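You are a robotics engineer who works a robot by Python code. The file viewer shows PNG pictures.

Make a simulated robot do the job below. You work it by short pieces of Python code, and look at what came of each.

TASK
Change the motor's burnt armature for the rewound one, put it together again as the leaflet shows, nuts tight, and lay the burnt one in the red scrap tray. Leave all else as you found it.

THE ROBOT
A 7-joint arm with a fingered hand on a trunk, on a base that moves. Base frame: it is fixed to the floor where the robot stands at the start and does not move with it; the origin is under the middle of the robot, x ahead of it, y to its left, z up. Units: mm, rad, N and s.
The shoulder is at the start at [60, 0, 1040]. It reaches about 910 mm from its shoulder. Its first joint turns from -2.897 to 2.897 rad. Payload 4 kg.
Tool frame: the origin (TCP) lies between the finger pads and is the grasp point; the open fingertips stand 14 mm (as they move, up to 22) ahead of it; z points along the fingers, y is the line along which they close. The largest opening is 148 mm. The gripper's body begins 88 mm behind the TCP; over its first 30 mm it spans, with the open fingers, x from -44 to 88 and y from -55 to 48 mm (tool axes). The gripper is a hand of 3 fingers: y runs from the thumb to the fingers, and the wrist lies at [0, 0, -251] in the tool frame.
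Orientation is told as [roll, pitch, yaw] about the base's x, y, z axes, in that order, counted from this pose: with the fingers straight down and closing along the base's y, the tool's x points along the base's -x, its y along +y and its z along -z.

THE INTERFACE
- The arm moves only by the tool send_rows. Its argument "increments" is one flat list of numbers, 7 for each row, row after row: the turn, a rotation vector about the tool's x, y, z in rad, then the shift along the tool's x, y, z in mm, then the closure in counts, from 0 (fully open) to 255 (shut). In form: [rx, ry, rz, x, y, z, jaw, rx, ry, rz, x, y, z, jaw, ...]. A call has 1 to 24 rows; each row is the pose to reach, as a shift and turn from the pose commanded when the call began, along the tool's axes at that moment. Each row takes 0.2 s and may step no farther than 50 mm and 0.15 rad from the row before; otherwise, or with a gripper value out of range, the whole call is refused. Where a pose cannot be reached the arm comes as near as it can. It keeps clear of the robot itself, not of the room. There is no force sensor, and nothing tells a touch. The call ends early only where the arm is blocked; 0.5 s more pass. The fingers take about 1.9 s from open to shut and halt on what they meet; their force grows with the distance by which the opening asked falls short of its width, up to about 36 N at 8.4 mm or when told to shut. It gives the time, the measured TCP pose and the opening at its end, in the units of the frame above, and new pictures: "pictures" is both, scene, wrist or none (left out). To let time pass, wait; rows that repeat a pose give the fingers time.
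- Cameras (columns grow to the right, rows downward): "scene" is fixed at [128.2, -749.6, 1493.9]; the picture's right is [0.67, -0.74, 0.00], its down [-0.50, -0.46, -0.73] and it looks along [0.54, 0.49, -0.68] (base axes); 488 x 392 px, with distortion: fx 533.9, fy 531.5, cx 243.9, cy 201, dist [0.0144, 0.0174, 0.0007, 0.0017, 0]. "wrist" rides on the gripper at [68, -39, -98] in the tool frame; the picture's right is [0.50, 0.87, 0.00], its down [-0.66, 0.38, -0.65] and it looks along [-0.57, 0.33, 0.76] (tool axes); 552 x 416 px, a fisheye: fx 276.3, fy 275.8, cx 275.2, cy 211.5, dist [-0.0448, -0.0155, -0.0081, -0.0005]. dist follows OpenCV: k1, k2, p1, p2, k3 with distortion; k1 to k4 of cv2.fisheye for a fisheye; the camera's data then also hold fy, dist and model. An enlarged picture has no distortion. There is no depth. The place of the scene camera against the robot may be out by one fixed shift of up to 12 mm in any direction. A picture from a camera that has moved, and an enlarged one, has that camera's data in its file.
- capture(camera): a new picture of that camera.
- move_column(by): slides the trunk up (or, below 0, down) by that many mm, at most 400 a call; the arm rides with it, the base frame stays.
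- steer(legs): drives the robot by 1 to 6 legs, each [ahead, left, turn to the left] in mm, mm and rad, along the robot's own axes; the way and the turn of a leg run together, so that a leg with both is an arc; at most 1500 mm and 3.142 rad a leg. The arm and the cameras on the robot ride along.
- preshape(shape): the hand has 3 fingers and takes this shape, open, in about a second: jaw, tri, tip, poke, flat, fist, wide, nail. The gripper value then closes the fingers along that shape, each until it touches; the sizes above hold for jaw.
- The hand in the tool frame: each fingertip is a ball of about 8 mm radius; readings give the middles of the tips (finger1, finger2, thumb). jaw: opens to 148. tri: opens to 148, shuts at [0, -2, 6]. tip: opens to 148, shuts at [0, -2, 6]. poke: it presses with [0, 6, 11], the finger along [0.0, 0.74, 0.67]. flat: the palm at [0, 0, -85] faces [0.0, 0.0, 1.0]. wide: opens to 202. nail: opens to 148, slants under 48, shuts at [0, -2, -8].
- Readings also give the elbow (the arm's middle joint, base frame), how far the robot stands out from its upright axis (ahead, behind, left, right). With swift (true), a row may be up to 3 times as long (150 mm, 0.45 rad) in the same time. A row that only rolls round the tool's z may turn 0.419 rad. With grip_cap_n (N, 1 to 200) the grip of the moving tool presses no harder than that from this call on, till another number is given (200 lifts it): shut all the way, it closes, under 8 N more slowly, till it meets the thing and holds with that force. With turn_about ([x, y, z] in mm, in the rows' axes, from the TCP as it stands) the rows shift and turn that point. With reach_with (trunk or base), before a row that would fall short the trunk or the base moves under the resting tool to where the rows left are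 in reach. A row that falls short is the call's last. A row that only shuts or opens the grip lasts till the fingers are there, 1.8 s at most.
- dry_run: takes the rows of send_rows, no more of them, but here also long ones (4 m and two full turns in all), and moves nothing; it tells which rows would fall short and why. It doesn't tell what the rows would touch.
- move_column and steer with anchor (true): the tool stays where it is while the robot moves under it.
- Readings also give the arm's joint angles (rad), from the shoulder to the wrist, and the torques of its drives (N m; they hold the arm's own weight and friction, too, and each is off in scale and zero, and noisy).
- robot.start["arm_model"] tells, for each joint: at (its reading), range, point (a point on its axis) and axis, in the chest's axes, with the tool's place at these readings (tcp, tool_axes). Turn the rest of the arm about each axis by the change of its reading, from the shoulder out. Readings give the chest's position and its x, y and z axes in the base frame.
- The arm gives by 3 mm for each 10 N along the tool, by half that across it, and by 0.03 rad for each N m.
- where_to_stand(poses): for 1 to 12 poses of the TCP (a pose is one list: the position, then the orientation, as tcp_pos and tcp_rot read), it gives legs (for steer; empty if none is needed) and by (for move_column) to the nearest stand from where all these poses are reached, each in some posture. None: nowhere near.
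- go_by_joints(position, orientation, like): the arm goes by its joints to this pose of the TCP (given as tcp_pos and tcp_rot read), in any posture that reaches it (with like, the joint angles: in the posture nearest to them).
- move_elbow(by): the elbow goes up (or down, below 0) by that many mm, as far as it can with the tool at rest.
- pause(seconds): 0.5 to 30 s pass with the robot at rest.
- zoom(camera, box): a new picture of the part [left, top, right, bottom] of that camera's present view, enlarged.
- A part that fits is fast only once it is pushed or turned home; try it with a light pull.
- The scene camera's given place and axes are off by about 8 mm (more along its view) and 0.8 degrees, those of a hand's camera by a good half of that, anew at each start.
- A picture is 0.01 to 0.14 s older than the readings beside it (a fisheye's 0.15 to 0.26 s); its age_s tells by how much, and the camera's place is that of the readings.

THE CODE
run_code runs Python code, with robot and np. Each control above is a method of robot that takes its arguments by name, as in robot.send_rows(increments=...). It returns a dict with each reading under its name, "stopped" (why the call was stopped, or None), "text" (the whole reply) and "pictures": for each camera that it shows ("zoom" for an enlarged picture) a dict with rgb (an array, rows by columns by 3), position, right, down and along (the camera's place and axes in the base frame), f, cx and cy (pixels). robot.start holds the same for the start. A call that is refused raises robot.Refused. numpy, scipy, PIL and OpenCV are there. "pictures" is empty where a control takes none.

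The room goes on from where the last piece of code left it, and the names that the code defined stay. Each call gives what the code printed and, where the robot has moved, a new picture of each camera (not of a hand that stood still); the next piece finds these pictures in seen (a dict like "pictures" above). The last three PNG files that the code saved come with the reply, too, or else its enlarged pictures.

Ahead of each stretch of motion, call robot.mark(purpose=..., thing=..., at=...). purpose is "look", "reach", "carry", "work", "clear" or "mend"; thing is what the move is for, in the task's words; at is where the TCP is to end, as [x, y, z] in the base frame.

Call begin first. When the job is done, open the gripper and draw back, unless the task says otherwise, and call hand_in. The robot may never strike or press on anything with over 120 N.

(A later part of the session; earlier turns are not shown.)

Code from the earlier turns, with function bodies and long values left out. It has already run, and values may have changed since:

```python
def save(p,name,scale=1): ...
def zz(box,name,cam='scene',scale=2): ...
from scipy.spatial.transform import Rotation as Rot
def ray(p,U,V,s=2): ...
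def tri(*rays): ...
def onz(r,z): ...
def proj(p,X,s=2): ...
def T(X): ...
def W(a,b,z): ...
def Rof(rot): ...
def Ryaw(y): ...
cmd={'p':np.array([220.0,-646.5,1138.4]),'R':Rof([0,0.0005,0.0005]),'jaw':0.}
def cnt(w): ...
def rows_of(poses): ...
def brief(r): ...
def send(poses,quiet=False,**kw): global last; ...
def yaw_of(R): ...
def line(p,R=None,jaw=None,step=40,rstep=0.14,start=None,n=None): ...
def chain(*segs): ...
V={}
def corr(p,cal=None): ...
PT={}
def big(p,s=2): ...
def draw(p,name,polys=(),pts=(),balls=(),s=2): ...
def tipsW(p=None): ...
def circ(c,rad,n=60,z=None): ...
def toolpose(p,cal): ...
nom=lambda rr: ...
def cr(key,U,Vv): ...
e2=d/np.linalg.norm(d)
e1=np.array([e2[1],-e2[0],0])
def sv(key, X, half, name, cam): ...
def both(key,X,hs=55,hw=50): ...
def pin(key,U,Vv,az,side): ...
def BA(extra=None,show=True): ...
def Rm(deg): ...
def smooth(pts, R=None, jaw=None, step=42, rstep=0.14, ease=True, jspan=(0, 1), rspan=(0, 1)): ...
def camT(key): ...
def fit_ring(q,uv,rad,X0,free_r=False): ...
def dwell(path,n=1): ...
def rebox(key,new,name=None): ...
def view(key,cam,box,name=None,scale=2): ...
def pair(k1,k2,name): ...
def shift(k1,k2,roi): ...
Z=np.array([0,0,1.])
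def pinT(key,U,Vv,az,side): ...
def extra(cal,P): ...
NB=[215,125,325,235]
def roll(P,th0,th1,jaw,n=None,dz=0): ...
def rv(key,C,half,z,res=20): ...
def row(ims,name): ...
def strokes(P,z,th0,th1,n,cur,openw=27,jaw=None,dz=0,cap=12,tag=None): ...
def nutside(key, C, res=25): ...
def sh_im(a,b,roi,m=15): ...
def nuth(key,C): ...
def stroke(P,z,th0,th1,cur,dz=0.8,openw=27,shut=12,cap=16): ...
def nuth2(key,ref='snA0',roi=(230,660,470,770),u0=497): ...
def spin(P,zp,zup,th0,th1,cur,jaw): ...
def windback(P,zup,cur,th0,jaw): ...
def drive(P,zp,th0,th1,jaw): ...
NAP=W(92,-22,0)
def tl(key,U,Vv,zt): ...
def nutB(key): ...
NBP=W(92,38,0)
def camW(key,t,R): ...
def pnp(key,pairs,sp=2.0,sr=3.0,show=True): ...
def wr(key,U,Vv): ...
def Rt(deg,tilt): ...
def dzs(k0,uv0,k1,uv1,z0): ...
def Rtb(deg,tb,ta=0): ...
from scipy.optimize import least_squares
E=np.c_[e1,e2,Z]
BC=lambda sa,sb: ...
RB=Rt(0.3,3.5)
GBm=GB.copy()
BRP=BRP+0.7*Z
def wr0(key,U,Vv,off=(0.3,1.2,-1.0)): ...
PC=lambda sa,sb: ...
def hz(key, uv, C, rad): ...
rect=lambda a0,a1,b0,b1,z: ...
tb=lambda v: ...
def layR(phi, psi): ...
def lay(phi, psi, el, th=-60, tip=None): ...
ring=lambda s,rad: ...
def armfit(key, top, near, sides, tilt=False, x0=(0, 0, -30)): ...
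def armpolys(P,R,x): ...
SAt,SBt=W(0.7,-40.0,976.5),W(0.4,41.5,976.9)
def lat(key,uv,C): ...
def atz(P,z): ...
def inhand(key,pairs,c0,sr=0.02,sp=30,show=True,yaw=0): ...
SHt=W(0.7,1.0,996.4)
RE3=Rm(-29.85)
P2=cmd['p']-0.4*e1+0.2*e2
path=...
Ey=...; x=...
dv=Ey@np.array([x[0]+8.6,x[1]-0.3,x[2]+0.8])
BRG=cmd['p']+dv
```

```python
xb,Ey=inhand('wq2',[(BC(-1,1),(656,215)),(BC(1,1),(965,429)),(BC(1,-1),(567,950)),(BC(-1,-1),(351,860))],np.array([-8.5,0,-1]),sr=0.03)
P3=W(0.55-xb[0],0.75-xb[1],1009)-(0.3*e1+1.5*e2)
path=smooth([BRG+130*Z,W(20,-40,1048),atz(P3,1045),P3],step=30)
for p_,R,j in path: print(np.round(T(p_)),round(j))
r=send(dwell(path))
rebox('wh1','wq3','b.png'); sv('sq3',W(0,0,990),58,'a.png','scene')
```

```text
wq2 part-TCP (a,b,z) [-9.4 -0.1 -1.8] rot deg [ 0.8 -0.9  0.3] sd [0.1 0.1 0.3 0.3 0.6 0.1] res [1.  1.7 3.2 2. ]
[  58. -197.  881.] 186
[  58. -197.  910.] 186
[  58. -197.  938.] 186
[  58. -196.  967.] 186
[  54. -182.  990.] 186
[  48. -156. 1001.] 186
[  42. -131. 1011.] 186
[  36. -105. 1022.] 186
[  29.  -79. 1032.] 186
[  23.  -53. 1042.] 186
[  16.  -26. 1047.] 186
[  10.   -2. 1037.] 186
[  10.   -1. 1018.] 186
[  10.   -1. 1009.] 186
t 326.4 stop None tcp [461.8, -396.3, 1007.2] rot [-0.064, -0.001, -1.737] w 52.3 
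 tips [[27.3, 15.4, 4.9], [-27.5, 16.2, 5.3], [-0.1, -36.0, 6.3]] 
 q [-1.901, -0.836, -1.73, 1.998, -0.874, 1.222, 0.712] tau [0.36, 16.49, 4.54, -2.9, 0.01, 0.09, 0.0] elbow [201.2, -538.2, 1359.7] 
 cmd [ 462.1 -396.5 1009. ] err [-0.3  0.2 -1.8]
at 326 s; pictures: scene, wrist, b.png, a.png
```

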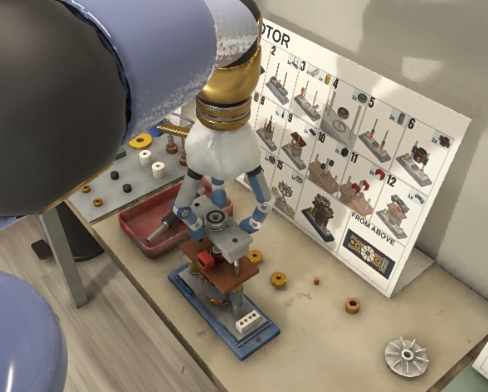

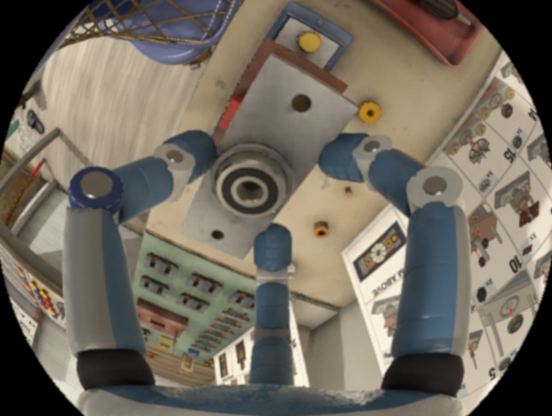

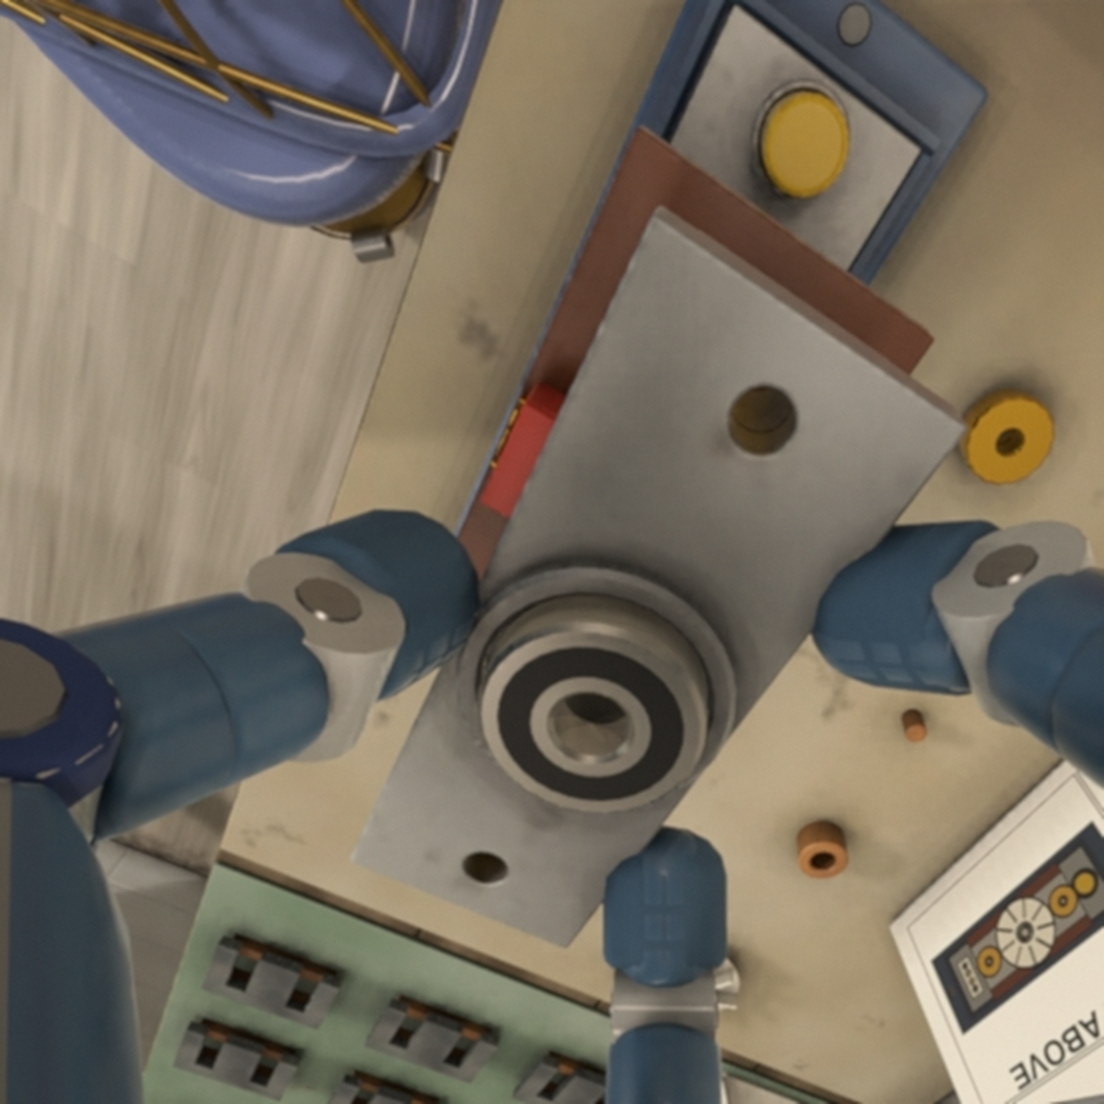

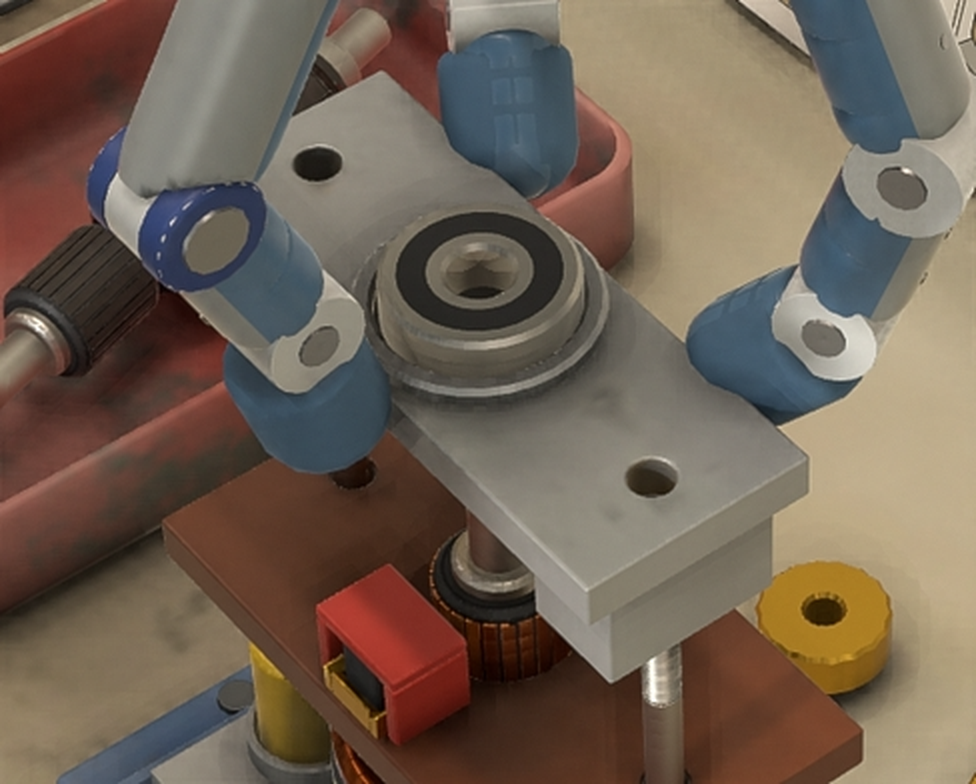

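```python
pFB=onz(cr('sq3',163,524),936.5); pBA=onz(cr('sq3',862,729),936.5); print(np.round(T(pFB),1),np.round(T(pBA),1))
# plate corners as seen by the wrist camera when the plate was measured in the hand
pc=(pFB+pBA)/2; dg=T(pFB)-T(pBA); yaw=np.arctan2(dg[1],dg[0])-np.arctan2(51.9,-29.3); print('plate centre',np.round(T(pc),2),'yaw',np.degrees(yaw),'diag',np.linalg.norm(dg),2*np.hypot(29.3,51.9))
PW=lambda sa,sb:pc+E@Rot.from_rotvec([0,0,yaw]).as_matrix()@np.array(PC(sa,sb))
t,R=pnp('wq3',[(PW(-1,1),(638,127)),(PW(1,1),(934,338)),(PT['rivB'],(854,24)),(PT['peg'],(916,732))])
mod={'FB':BC(-1,1),'BB':BC(1,1),'BA':BC(1,-1),'FA':BC(-1,-1),'hA':(0,-40.75,0),'hB':(0,40.75,0),'bear':(0,0,8.7),'leg':(-15,-49,-25.8)}
def bfit(kw,ks,ow,os_,t,R):
    qs=corr(V[ks]); qw=camW(kw,t,R)
    def f(x):
        Rw=E@Rot.from_rotvec(x[3:]).as_matrix(); P=lambda k:W(*x[:3])+Rw@np.array(mod[k],float)
        return np.concatenate([proj(qw,P(k))[0]-np.array(u) for k,u in ow.items()]+[proj(qs,P(k))[0]-np.array(u) for k,u in os_.items()])
    s=least_squares(f,np.r_[0,0,t[2],0,0,0],loss='soft_l1',f_scale=2); x=s.x; Rw=Rot.from_rotvec(x[3:]).as_matrix()
    print('centre',np.round(x[:3],2),'rot',np.round(np.degrees(x[3:]),2),'res',np.round(np.linalg.norm(s.fun.reshape(-1,2),axis=1),1))
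    for nm,p_,S in [('A',(0,-40.75,-25.8),SAt),('B',(0,40.75,-25.8),SBt),('shaft',(0,0,-3),SHt)]: print(nm,np.round(x[:3]+Rw@np.array(p_)-T(S),2))
    return x
xq=bfit('wq3','sq3',{'FB':(656,215),'BB':(964,428),'BA':(567,948),'FA':(351,859),'hA':(485,867),'hB':(762,420),'bear':(591,724)},{'FA':(589,589),'BA':(807,456),'BB':(383,71),'hA':(651,477),'hB':(317,163),'bear':(479,269),'leg':(612,684)},t,R)
```

```text
[-29.1  52.4 936.5] [ 30.6 -50.2 936.5]
plate centre [  0.8   1.1 936.5] yaw 0.7751170879888313 diag 118.73777987922432 119.19899328433944
wq3 true-cmd [-0.8  1.5 -0.8] rot [ 0.4 -0.9  2.3] sd [0.3 0.3 0.8] res [2.7 3.7 1.3 1.8]
centre [  -0.7    0.6 1006. ] rot [ 0.3 -0.3  0.3] res [3.1 2.8 3.  3.2 2.1 5.  1.6 1.1 2.3 4.8 1.6 2.7 5.7 6. ]
A [-1.1  0.   3.5]
B [-1.1  0.   3.6]
shaft [-1.4 -0.3  6.7]
at 326 s; pictures: none, as the robot has not moved
```

```python
for key,hA,hB,be in [('sq3',(651,477),(317,163),(479,269)),('sh5',(655,390),(297,55),(471,169))]:
    print(key,lat(key,hA,SAt),lat(key,hB,SBt),lat(key,be,SHt))
print('stud A now',lat('sq3',(661,690),SAt),'shaft collar',lat('sq3',(492,565),SHt))
t5,R5=pnp('wh5',[(SBt,(768,392)),(PT['rivB'],(863,17)),(PT['peg'],(921,757)),(SHt,(598,713))])
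x5=bfit('wh5','sh5',{'FB':(671,200),'BB':(975,421),'BA':(569,953),'FA':(353,862),'hA':(487,872),'hB':(772,414),'bear':(596,723)},{'FA':(589,512),'BA':(822,371),'hA':(655,390),'hB':(297,55),'bear':(471,169),'leg':(612,611)},t5,R5)
t,R=pnp('wq3',[(PT['rivB'],(854,24)),(PT['peg'],(916,732)),(onz(wr('wh5',625,128),936.5)+W(0.5,0.3,0)-W(0,0,0),(638,127)),(onz(wr('wh5',948,359),936.5)+W(0.4,0.5,0)-W(0,0,0),(934,338))])
xq=bfit('wq3','sq3',{'FB':(656,215),'BB':(964,428),'BA':(567,948),'FA':(351,859),'hA':(485,867),'hB':(762,420),'bear':(591,724)},{'FA':(589,589),'BA':(807,456),'BB':(383,71),'hA':(651,477),'hB':(317,163),'bear':(479,269),'leg':(612,684)},t,R)
```

```text
sq3 (-0.8, 1004.7, array([ 0.8, -0.6,  0. ])) (-1.03, 1006.2, array([ 0.9, -0.5,  0. ])) (-0.38, 1014.5, array([ 0.8, -0.6,  0. ]))
sh5 (-0.49, 992.4, array([ 0.8, -0.6,  0. ])) (-0.68, 992.6, array([ 0.9, -0.5,  0. ])) (-0.01, 1001.4, array([ 0.8, -0.6,  0. ]))
stud A now (-0.32, 958.5, array([ 0.8, -0.6,  0. ])) shaft collar (-1.36, 950.5, array([ 0.8, -0.6,  0. ]))
wh5 true-cmd [-0.   1.9 -1.6] rot [-0.3 -0.7  4.4] sd [0.2 0.2 0.5] res [2.3 1.  2.  2.5]
centre [  0.3   1.8 991.5] rot [-0.2 -0.4  0.3] res [5.7 5.5 0.9 3.2 4.3 4.9 0.5 1.1 1.7 2.  3.1 7.4 4.3]
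A [ -0.    0.9 -10.7]
B [ -0.2   0.9 -11.3]
shaft [-0.4  0.7 -7.9]
wq3 true-cmd [-0.7  1.6 -0.1] rot [0.3 0.2 1.2] sd [0.3 0.2 0.7] res [0.8 0.9 1.  1.1]
centre [  -0.6    0.6 1006.2] rot [ 0.2 -0.4  0.1] res [3.8 1.2 3.7 2.  2.5 5.4 2.7 0.7 2.2 3.4 2.4 2.5 4.6 6.1]
A [-1.  -0.1  3.7]
B [-0.8 -0.1  3.7]
shaft [-1.2 -0.4  6.8]
at 326 s; pictures: none, as the robot has not moved
```

```python
P3=cmd['p']+0.9*e1+0.2*e2
r=send(dwell([(atz(P3,z),RB,cnt(40)) for z in (1008,1005.5,1003,1000.5,998,995.5)]))
rebox('wh1','wq4','b.png'); view('sq4','scene',V['sh5']['box'],'a.png')
for roi in [(720,380,810,460),(630,195,690,250),(450,845,520,890),(490,640,700,800)]: print(shift('wq3','wq4',roi))
```

```text
t 327.8 stop None tcp [463.2, -395.3, 994.5] rot [-0.064, -0.001, -1.737] w 52.3 
 tips [[27.3, 15.4, 4.9], [-27.5, 16.2, 5.3], [-0.1, -36.0, 6.3]] 
 q [-1.923, -0.852, -1.763, 2.005, -0.897, 1.197, 0.726] tau [-0.08, 16.21, 4.37, -2.75, -0.1, -0.01, 0.06] elbow [207.9, -542.1, 1356.8] 
 cmd [ 463.1 -396.4  995.5] err [ 0.1  1.1 -1. ]
(-0.04, 0.15, 0.996)
(0.14, 0.2, 0.995)
(-0.3, 0.05, 0.999)
(-0.72, -0.16, 0.954)
at 328 s; pictures: scene, wrist, b.png, a.png
```

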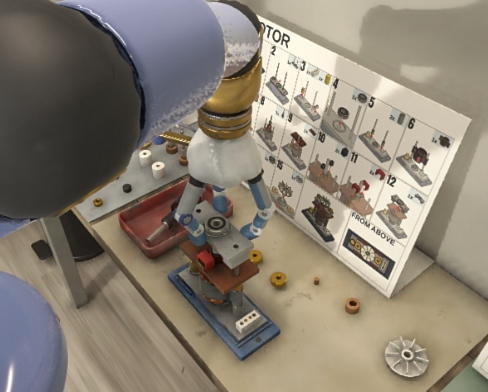

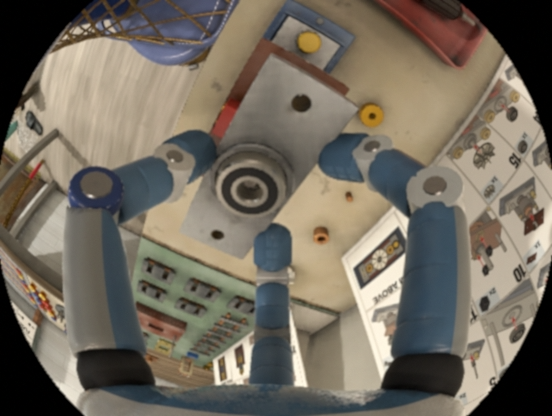

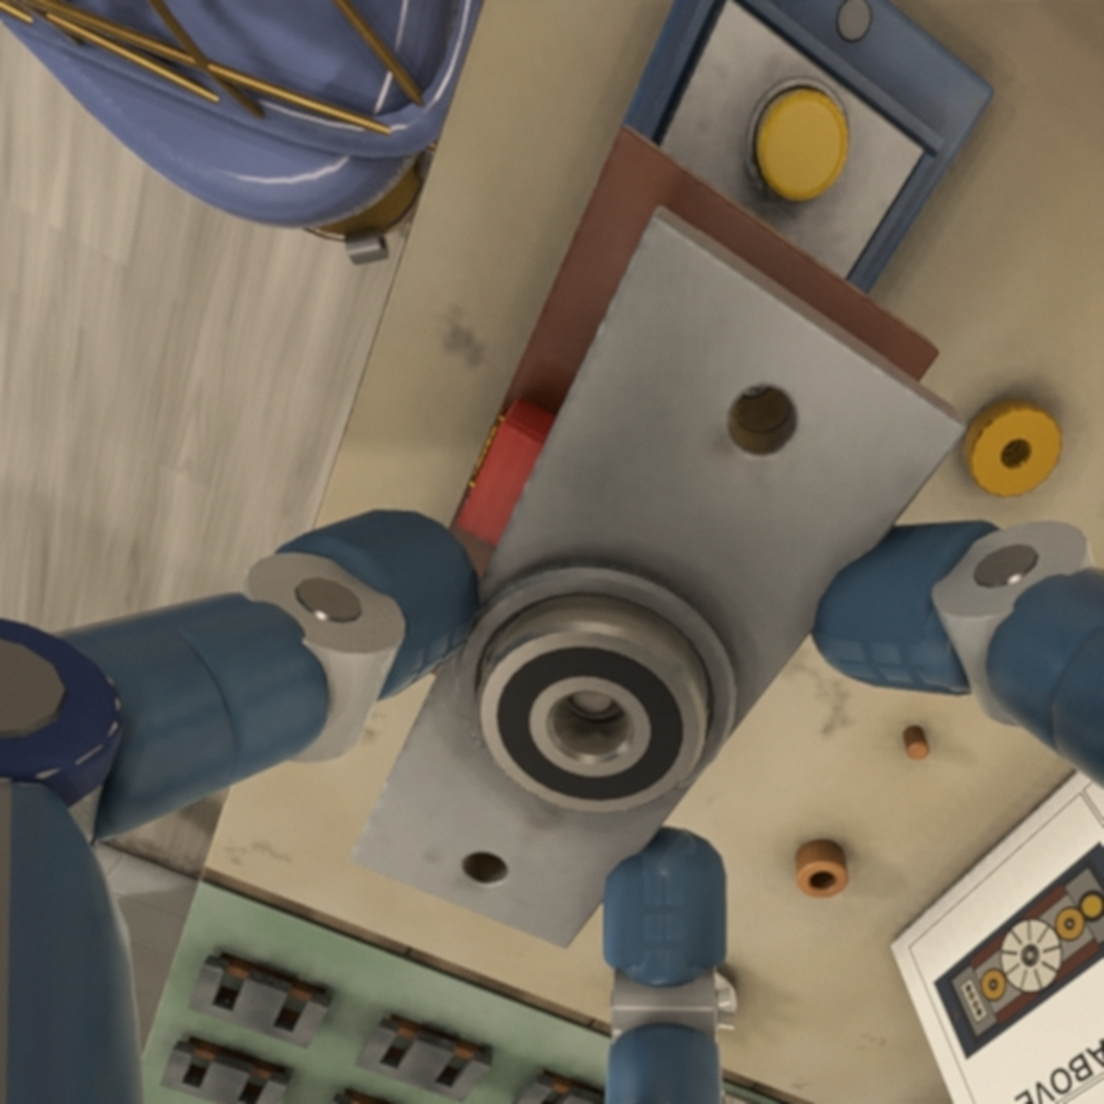

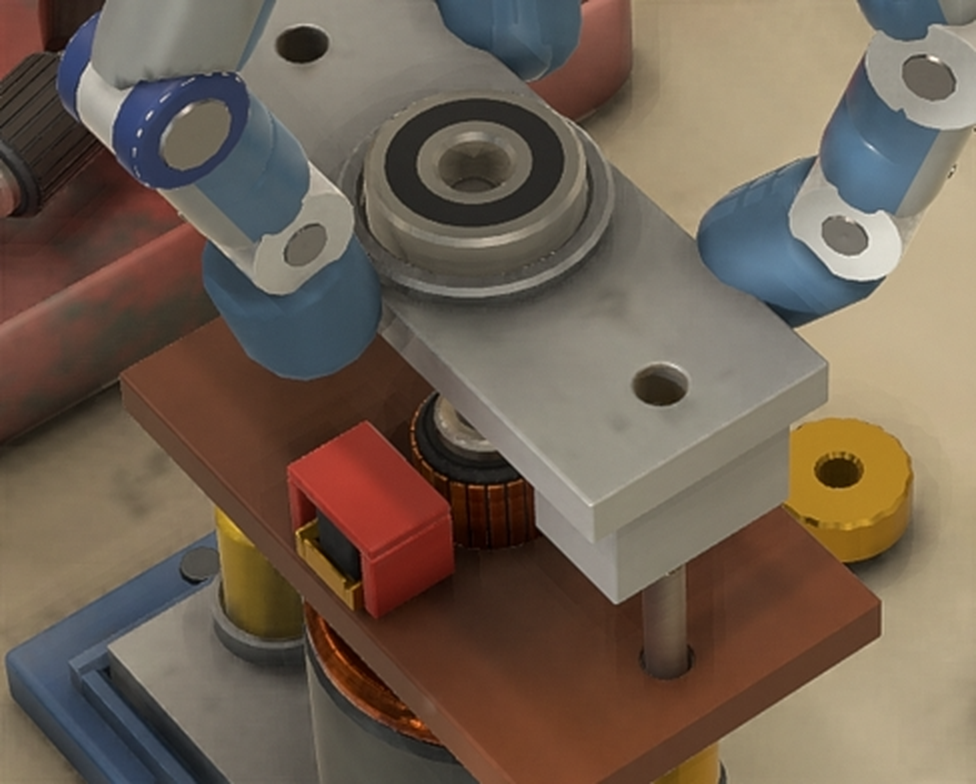

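```python
P3=cmd['p']-0.2*e1
r=send(dwell([(atz(P3,z),RB,cnt(40)) for z in (992,987,981,975,970,966.5,964.2)]))
rebox('wh1','wq5','b.png'); view('sq5','scene',V['sh5']['box'],'a.png')
for roi in [(630,195,690,250),(540,915,600,970),(490,620,700,690)]: print(shift('wq4','wq5',roi))
print([shift('sh1','sq5',roi) for roi in [(560,620,640,700),(350,90,430,140),(380,330,600,450)]])
```

```text
t 330.0 stop None tcp [461.5, -395.4, 963.5] rot [-0.064, -0.001, -1.737] w 51.1 
 tips [[26.3, 16.5, 5.3], [-26.1, 16.5, 4.9], [0.6, -34.8, 6.2]] 
 q [-1.951, -0.897, -1.82, 2.037, -0.967, 1.145, 0.768] tau [-0.95, 15.91, 3.61, -2.54, -0.07, 0.03, 0.04] elbow [218.5, -548.7, 1341.4] 
 cmd [ 462.9 -396.4  964.2] err [-1.4  1.  -0.7]
(4.21, 3.44, 0.982)
(0.91, 4.98, 0.981)
(3.62, 0.11, 0.979)
[(-4.85, 2.36, 0.981), (-0.64, 1.76, 0.877), (-5.79, -0.45, 0.869)]
at 330 s; pictures: scene, wrist, b.png, a.png
```

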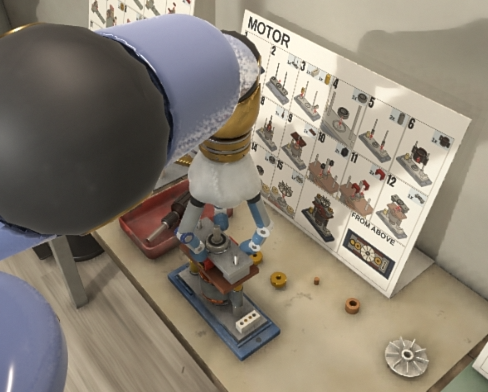

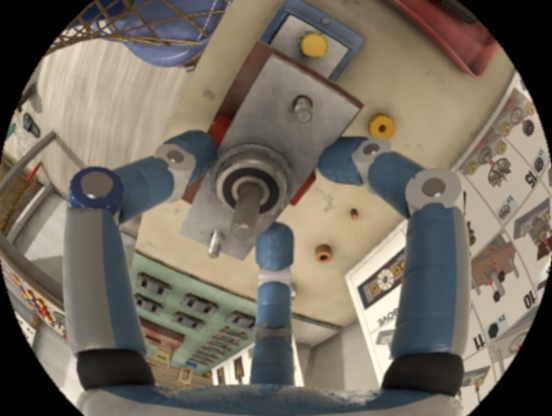

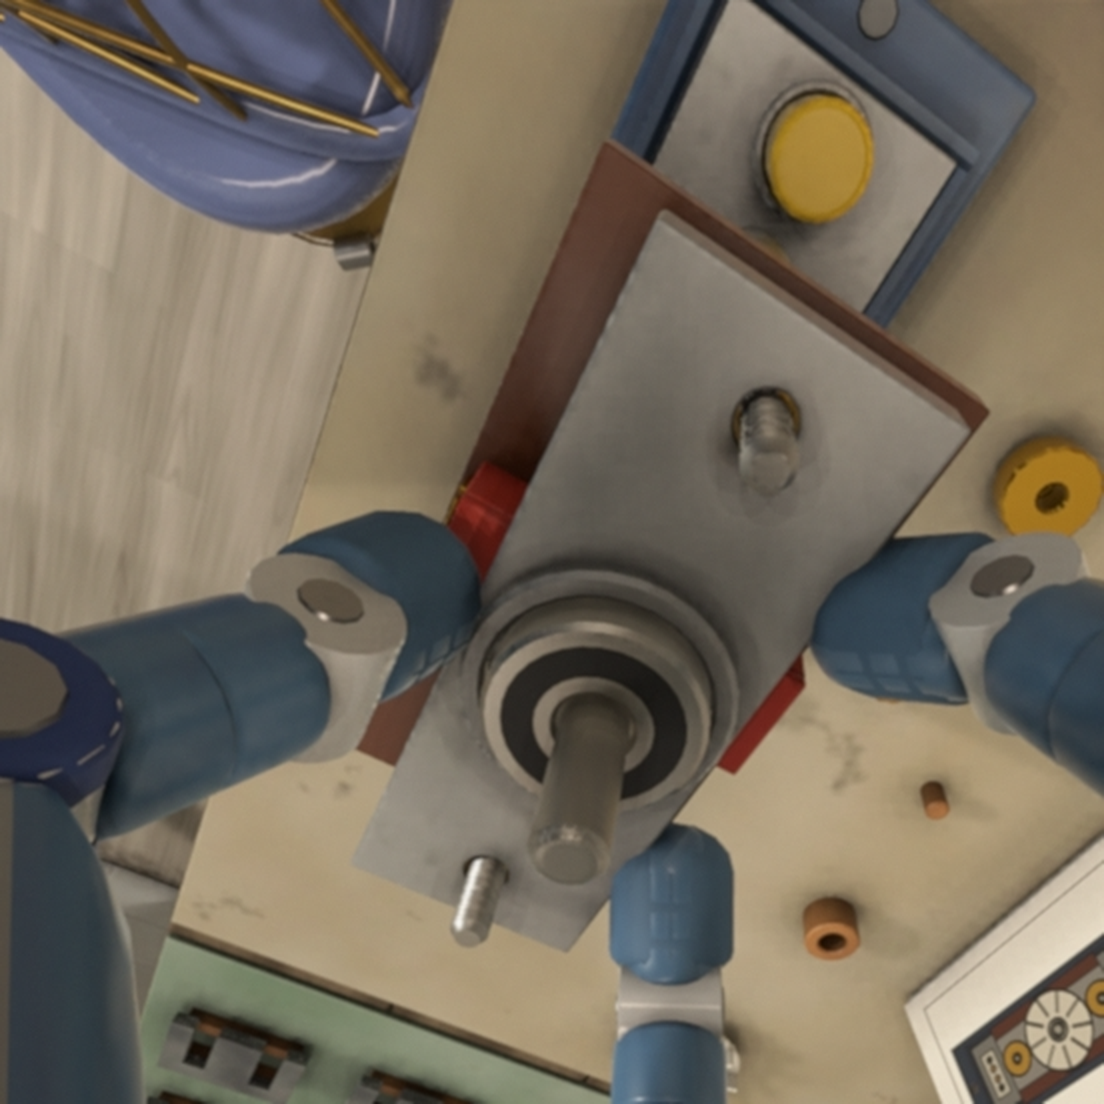

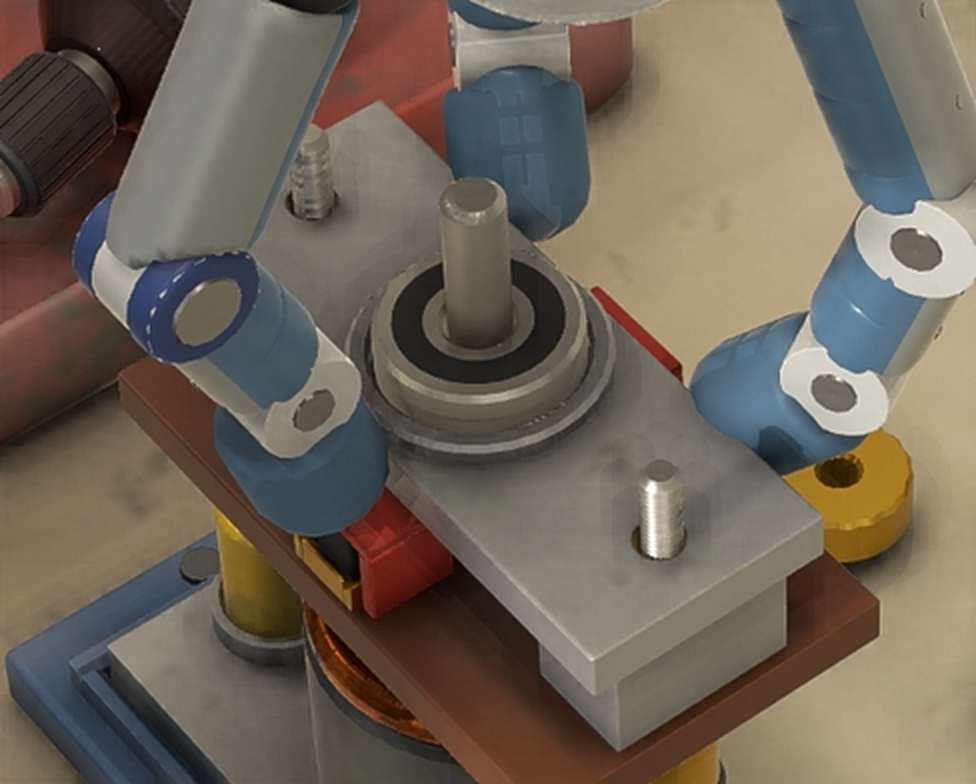

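```python
NB_,res=tri(cr('so1',751,349),wr('wo1',923,484),wr('wq3',1010,440),wr('wp3',829,407)); print('B',np.round(T(NB_),1),res)
NA_,res=tri(cr('so1',921,512),wr('wo1',791,653),wr('wp3',783,592)); print('A',np.round(T(NA_),1),res)
print('near edges B',hz('so1',(752,389),NB_,12.6),hz('so1',(753,421),NB_,12.6),' A',hz('so1',(921,554),NA_,12.6),hz('so1',(921,587),NA_,12.6))
print(T(NAP),T(NBP))
sv('nutsT',W(93,7,838),42,'a.png','scene')
big(V['snB0'],2).save('b.png'); big(V['snA0'],2).save('c.png')
```

```text
B [ 93.8  36.2 841.8] [0.7 0.2 0.3 0.5]
A [ 93.  -22.2 841.9] [0.4 0.2 0.5]
near edges B 843.4729622583349 832.6522376677768  A 843.9354272343329 832.7465790824831
[ 92. -22.   0.] [92. 38.  0.]
at 330 s; pictures: a.png, b.png, c.png
```

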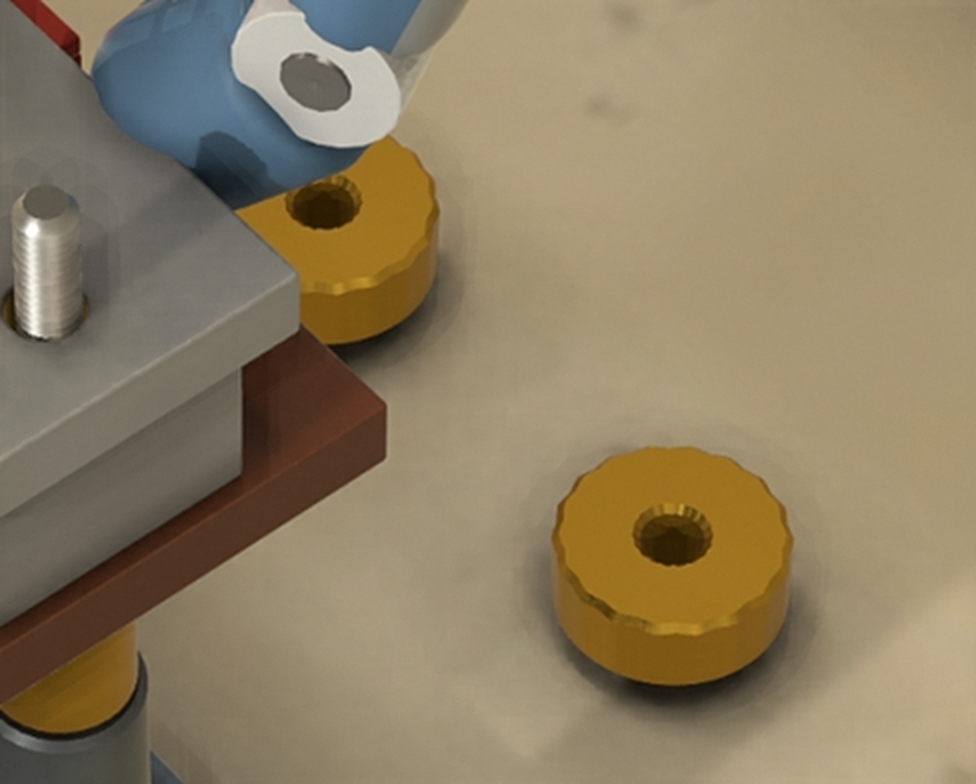

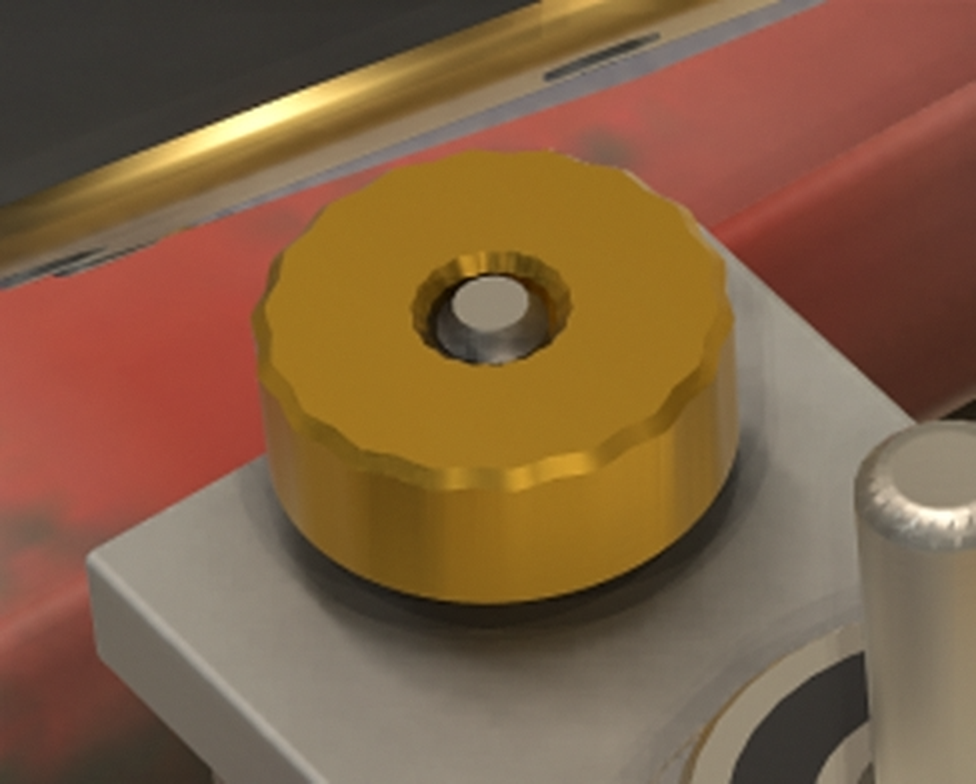

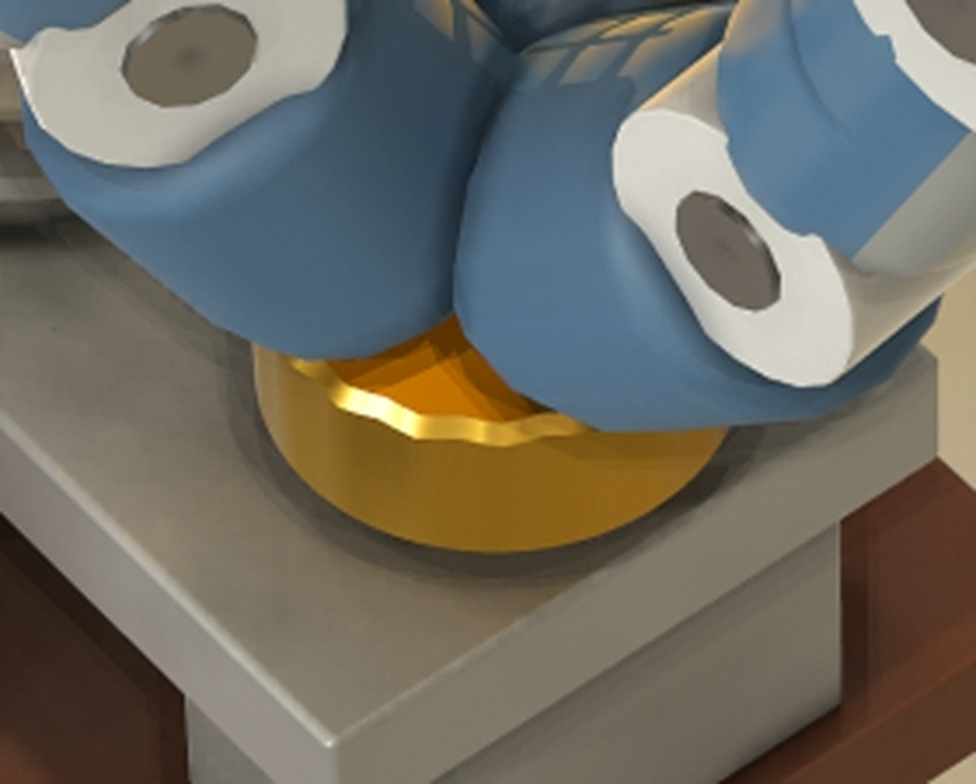

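```python
robot.mark(purpose='clear',thing='bridge',at=[float(x_) for x_ in atz(P3,1015)])
send([(atz(P3,964.2),RB,cnt(66)),(atz(P3,974),RB,cnt(68))],quiet=True)
RT=Rm(-60)
NA1=W(92.4,-23.0,843.0)-np.array([0.2,0.6,0])
robot.mark(purpose='reach',thing='right nut',at=[float(x_) for x_ in NA1])
path=smooth([atz(P3,1030),atz(NA1,1025),NA1+22*Z],R=RT,jaw=cnt(38),step=42,rspan=(0.15,0.6),jspan=(0.25,0.7))
for p_,R,j in path: print(np.round(T(p_)),round(j))
r=send(dwell(path))
view('wr1','wrist',NB,'b.png'); view('sr1','scene',V['sh5']['box'],'a.png')
```

```text
[ 10.  -0. 983.] 138
[  10.   -0. 1001.] 138
[  13.   -1. 1019.] 138
[  28.   -5. 1028.] 138
[  45.  -10. 1028.] 143
[  63.  -15. 1027.] 150
[  80.  -20. 1024.] 156
[  91.  -23. 1011.] 163
[ 92. -24. 992.] 170
[ 92. -24. 974.] 177
[ 92. -24. 956.] 183
[ 92. -24. 938.] 190
[ 92. -24. 920.] 190
[ 92. -24. 901.] 190
[ 92. -24. 883.] 190
[ 92. -24. 871.] 190
[ 92. -24. 865.] 190
t 335.3 stop None tcp [539.9, -429.8, 862.7] rot [0.002, -0.002, -2.785] w 38.1 
 tips [[23.5, 13.9, 6.0], [-22.8, 12.9, 4.5], [0.3, -26.6, 4.7]] 
 q [-2.246, -0.997, -2.255, 1.784, -1.0, 0.887, 1.684] tau [-0.27, 22.26, 3.59, -2.21, -0.14, -0.09, 0.1] elbow [291.8, -521.3, 1301.7] 
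 cmd [ 539.6 -433.2  865. ] err [ 0.3  3.4 -2.3]
at 335 s; pictures: scene, wrist, b.png, a.png
```

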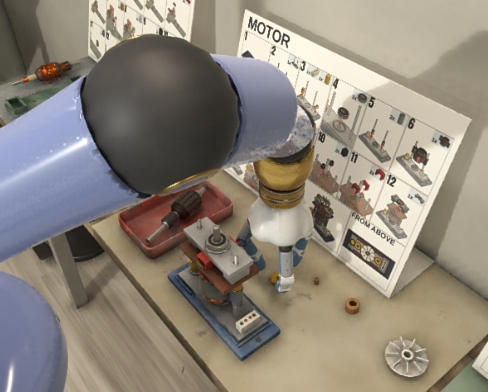

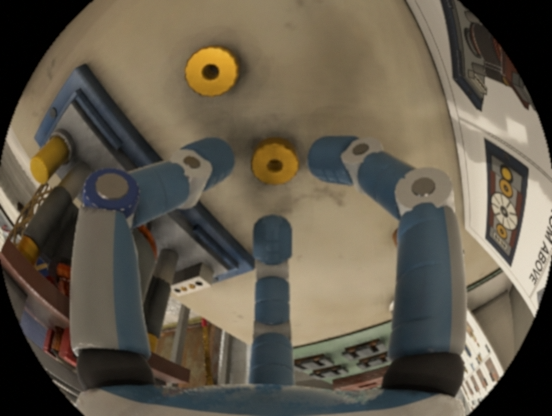

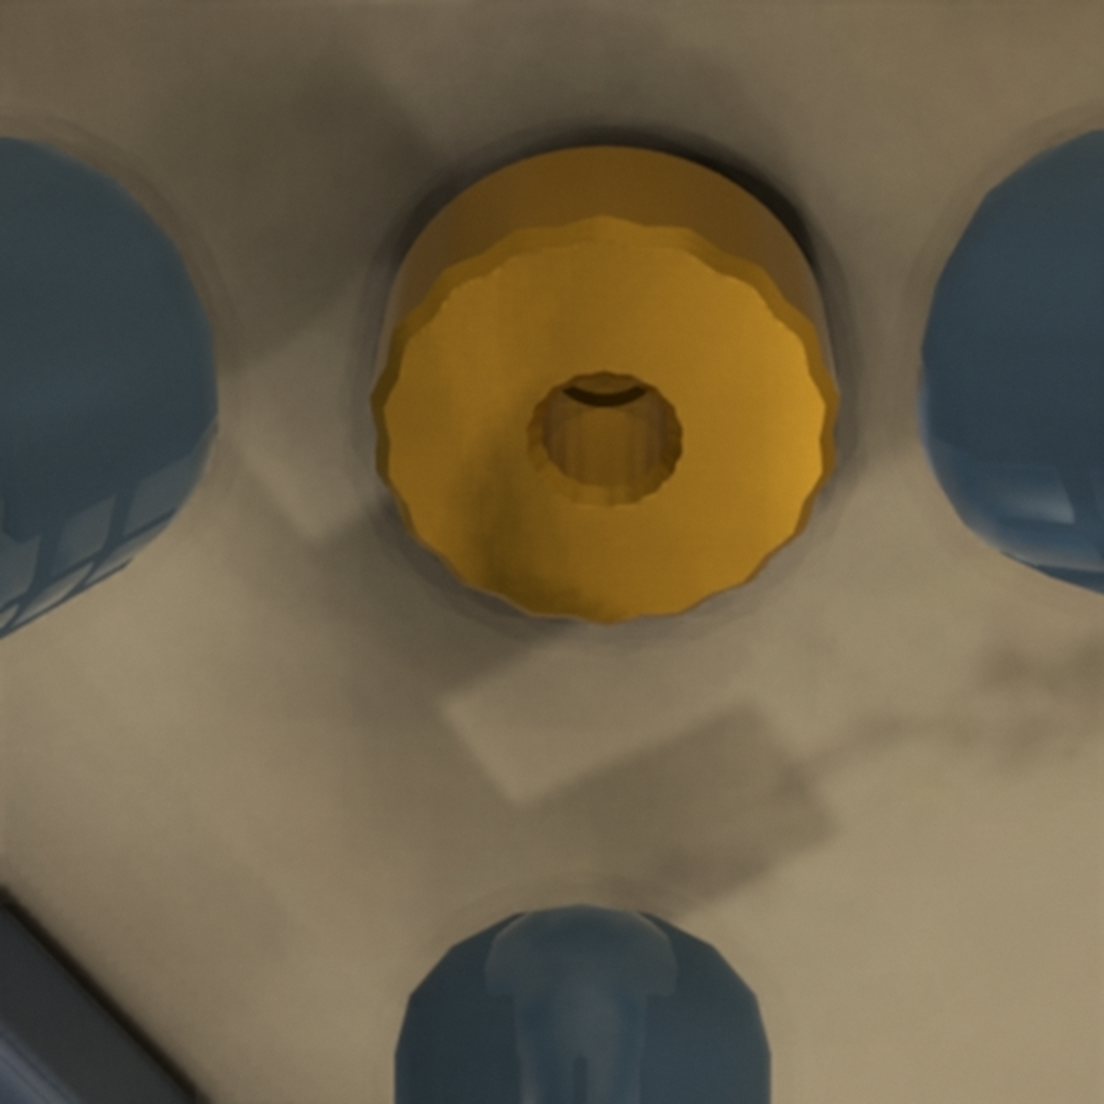

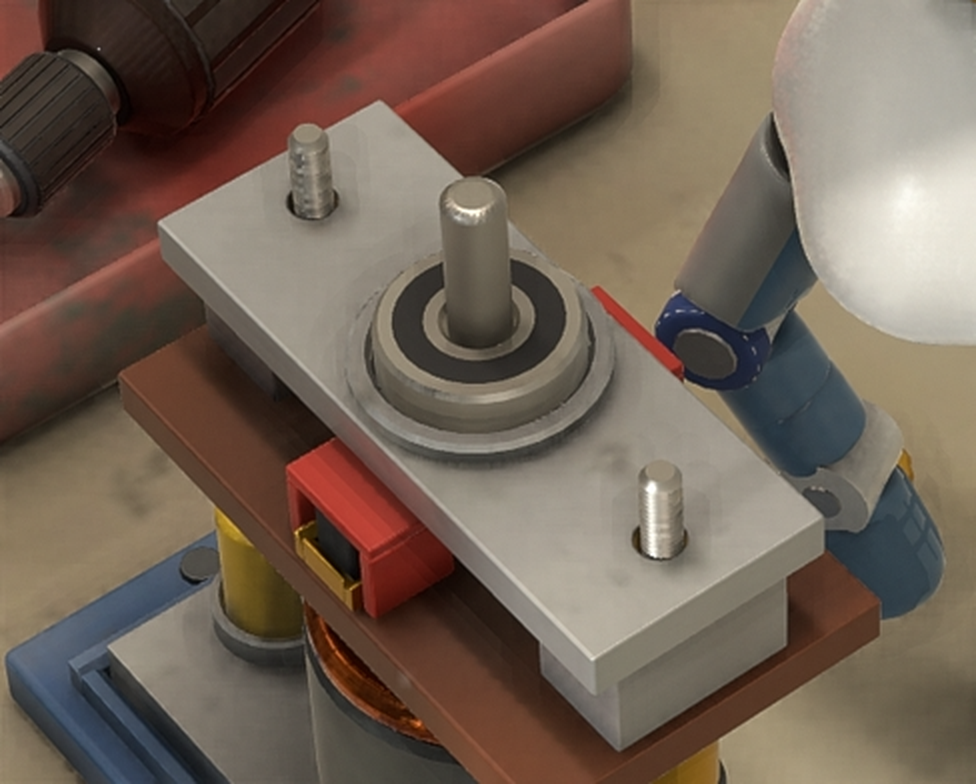

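```python
rim=[(371,410),(839,400),(605,216),(607,623),(757,574),(465,585),(440,275),(768,272)]
print(fit_ring(camT('wr1'),rim,12.7,np.array([0,0,20.])))
for z in (19,20,21,22): print(z,tl('wr1',605,438,z),tb(tl('wr1',605,438,z)))
# the same measure on a picture in which a nut was held centred
print([ (k,np.round(T(V[k]['cmdp']),1)) for k in V if k.startswith('wn') and k[2:].isdigit()])
```

```text
(array([ 0.1,  2.5, 24.4]), array([-0. ,  0. , -0. , -0.1, -0.1,  0.1, -0. ,  0. ]))
19 [ 2.6  1.1 19. ] [  2.8   0.3 -19. ]
20 [ 2.1  1.4 20. ] [  2.5  -0.2 -20. ]
21 [ 1.5  1.7 21. ] [  2.2  -0.7 -21. ]
22 [ 1.  2. 22.] [  1.9  -1.2 -22. ]
[('wn0', array([ -0.3, -40.7, 976.3])), ('wn1', array([ 146.5, -128. ,  950.7])), ('wn2', array([ -0.3, -40.7, 976.3])), ('wn3', array([ -1. , -40.7, 976.5])), ('wn4', array([ -0.6, -40.7, 976.8])), ('wn5', array([ -0.6, -40.7, 978. ])), ('wn6', array([ -0.6, -40.7, 980. ])), ('wn7', array([ -0.1, -40.7, 977.5])), ('wn8', array([  -0.1,  -40.7, 1000. ])), ('wn9', array([ 92. , -22. , 843.5])), ('wn10', array([ 92. , -22. , 841.5])), ('wn11', array([ -0.5,  41. , 986. ])), ('wn12', array([ -1.1,  40.3, 976.5])), ('wn13', array([ -1.1,  40.3, 976.5])), ('wn14', array([ -0.8,  40.3, 976.7])), ('wn15', array([  -0.8,   40.3, 1000. ])), ('wn16', array([ 92. ,  38. , 841.3]))]
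at 335 s; pictures: none, as the robot has not moved
```

```python
NA1=atz(cmd['p']+1.5*e1-0.8*e2,843.5)
robot.mark(purpose='reach',thing='right nut',at=[float(x_) for x_ in NA1])
r=send([(NA1+10*Z,RT,cnt(35)),(NA1+3*Z,RT,cnt(32)),(NA1,RT,cnt(31)),(NA1,RT,cnt(31))])
view('wr2','wrist',NB,'a.png')
r=send([(NA1,RT,255)],grip_cap_n=7)
view('wr3','wrist',NB,'c.png')
```

```text
t 336.5 stop None tcp [541.6, -432.0, 842.9] rot [0.002, -0.002, -2.785] w 29.5 
 tips [[20.0, 11.1, 6.3], [-19.5, 10.3, 6.0], [-0.1, -22.8, 5.8]] 
 q [-2.253, -1.052, -2.265, 1.766, -1.056, 0.874, 1.712] tau [-0.18, 22.59, 3.66, -2.17, -0.1, 0.02, 0.1] elbow [296.9, -527.4, 1285.7] 
 cmd [ 541.  -434.2  843.5] err [ 0.6  2.2 -0.6]
t 337.4 stop None tcp [541.5, -432.1, 842.9] rot [0.002, -0.002, -2.785] w 20.7 
 tips [[15.9, 8.4, 6.6], [-14.4, 9.2, 4.9], [0.0, -18.0, 6.2]] 
 q [-2.255, -1.051, -2.267, 1.768, -1.056, 0.874, 1.712] tau [-0.38, 21.66, 3.61, -2.41, -0.11, -0.04, 0.1] elbow [296.9, -527.4, 1285.7] 
 cmd [ 541.  -434.2  843.5] err [ 0.5  2.1 -0.6]
at 337 s; pictures: scene, wrist, a.png, c.png
```

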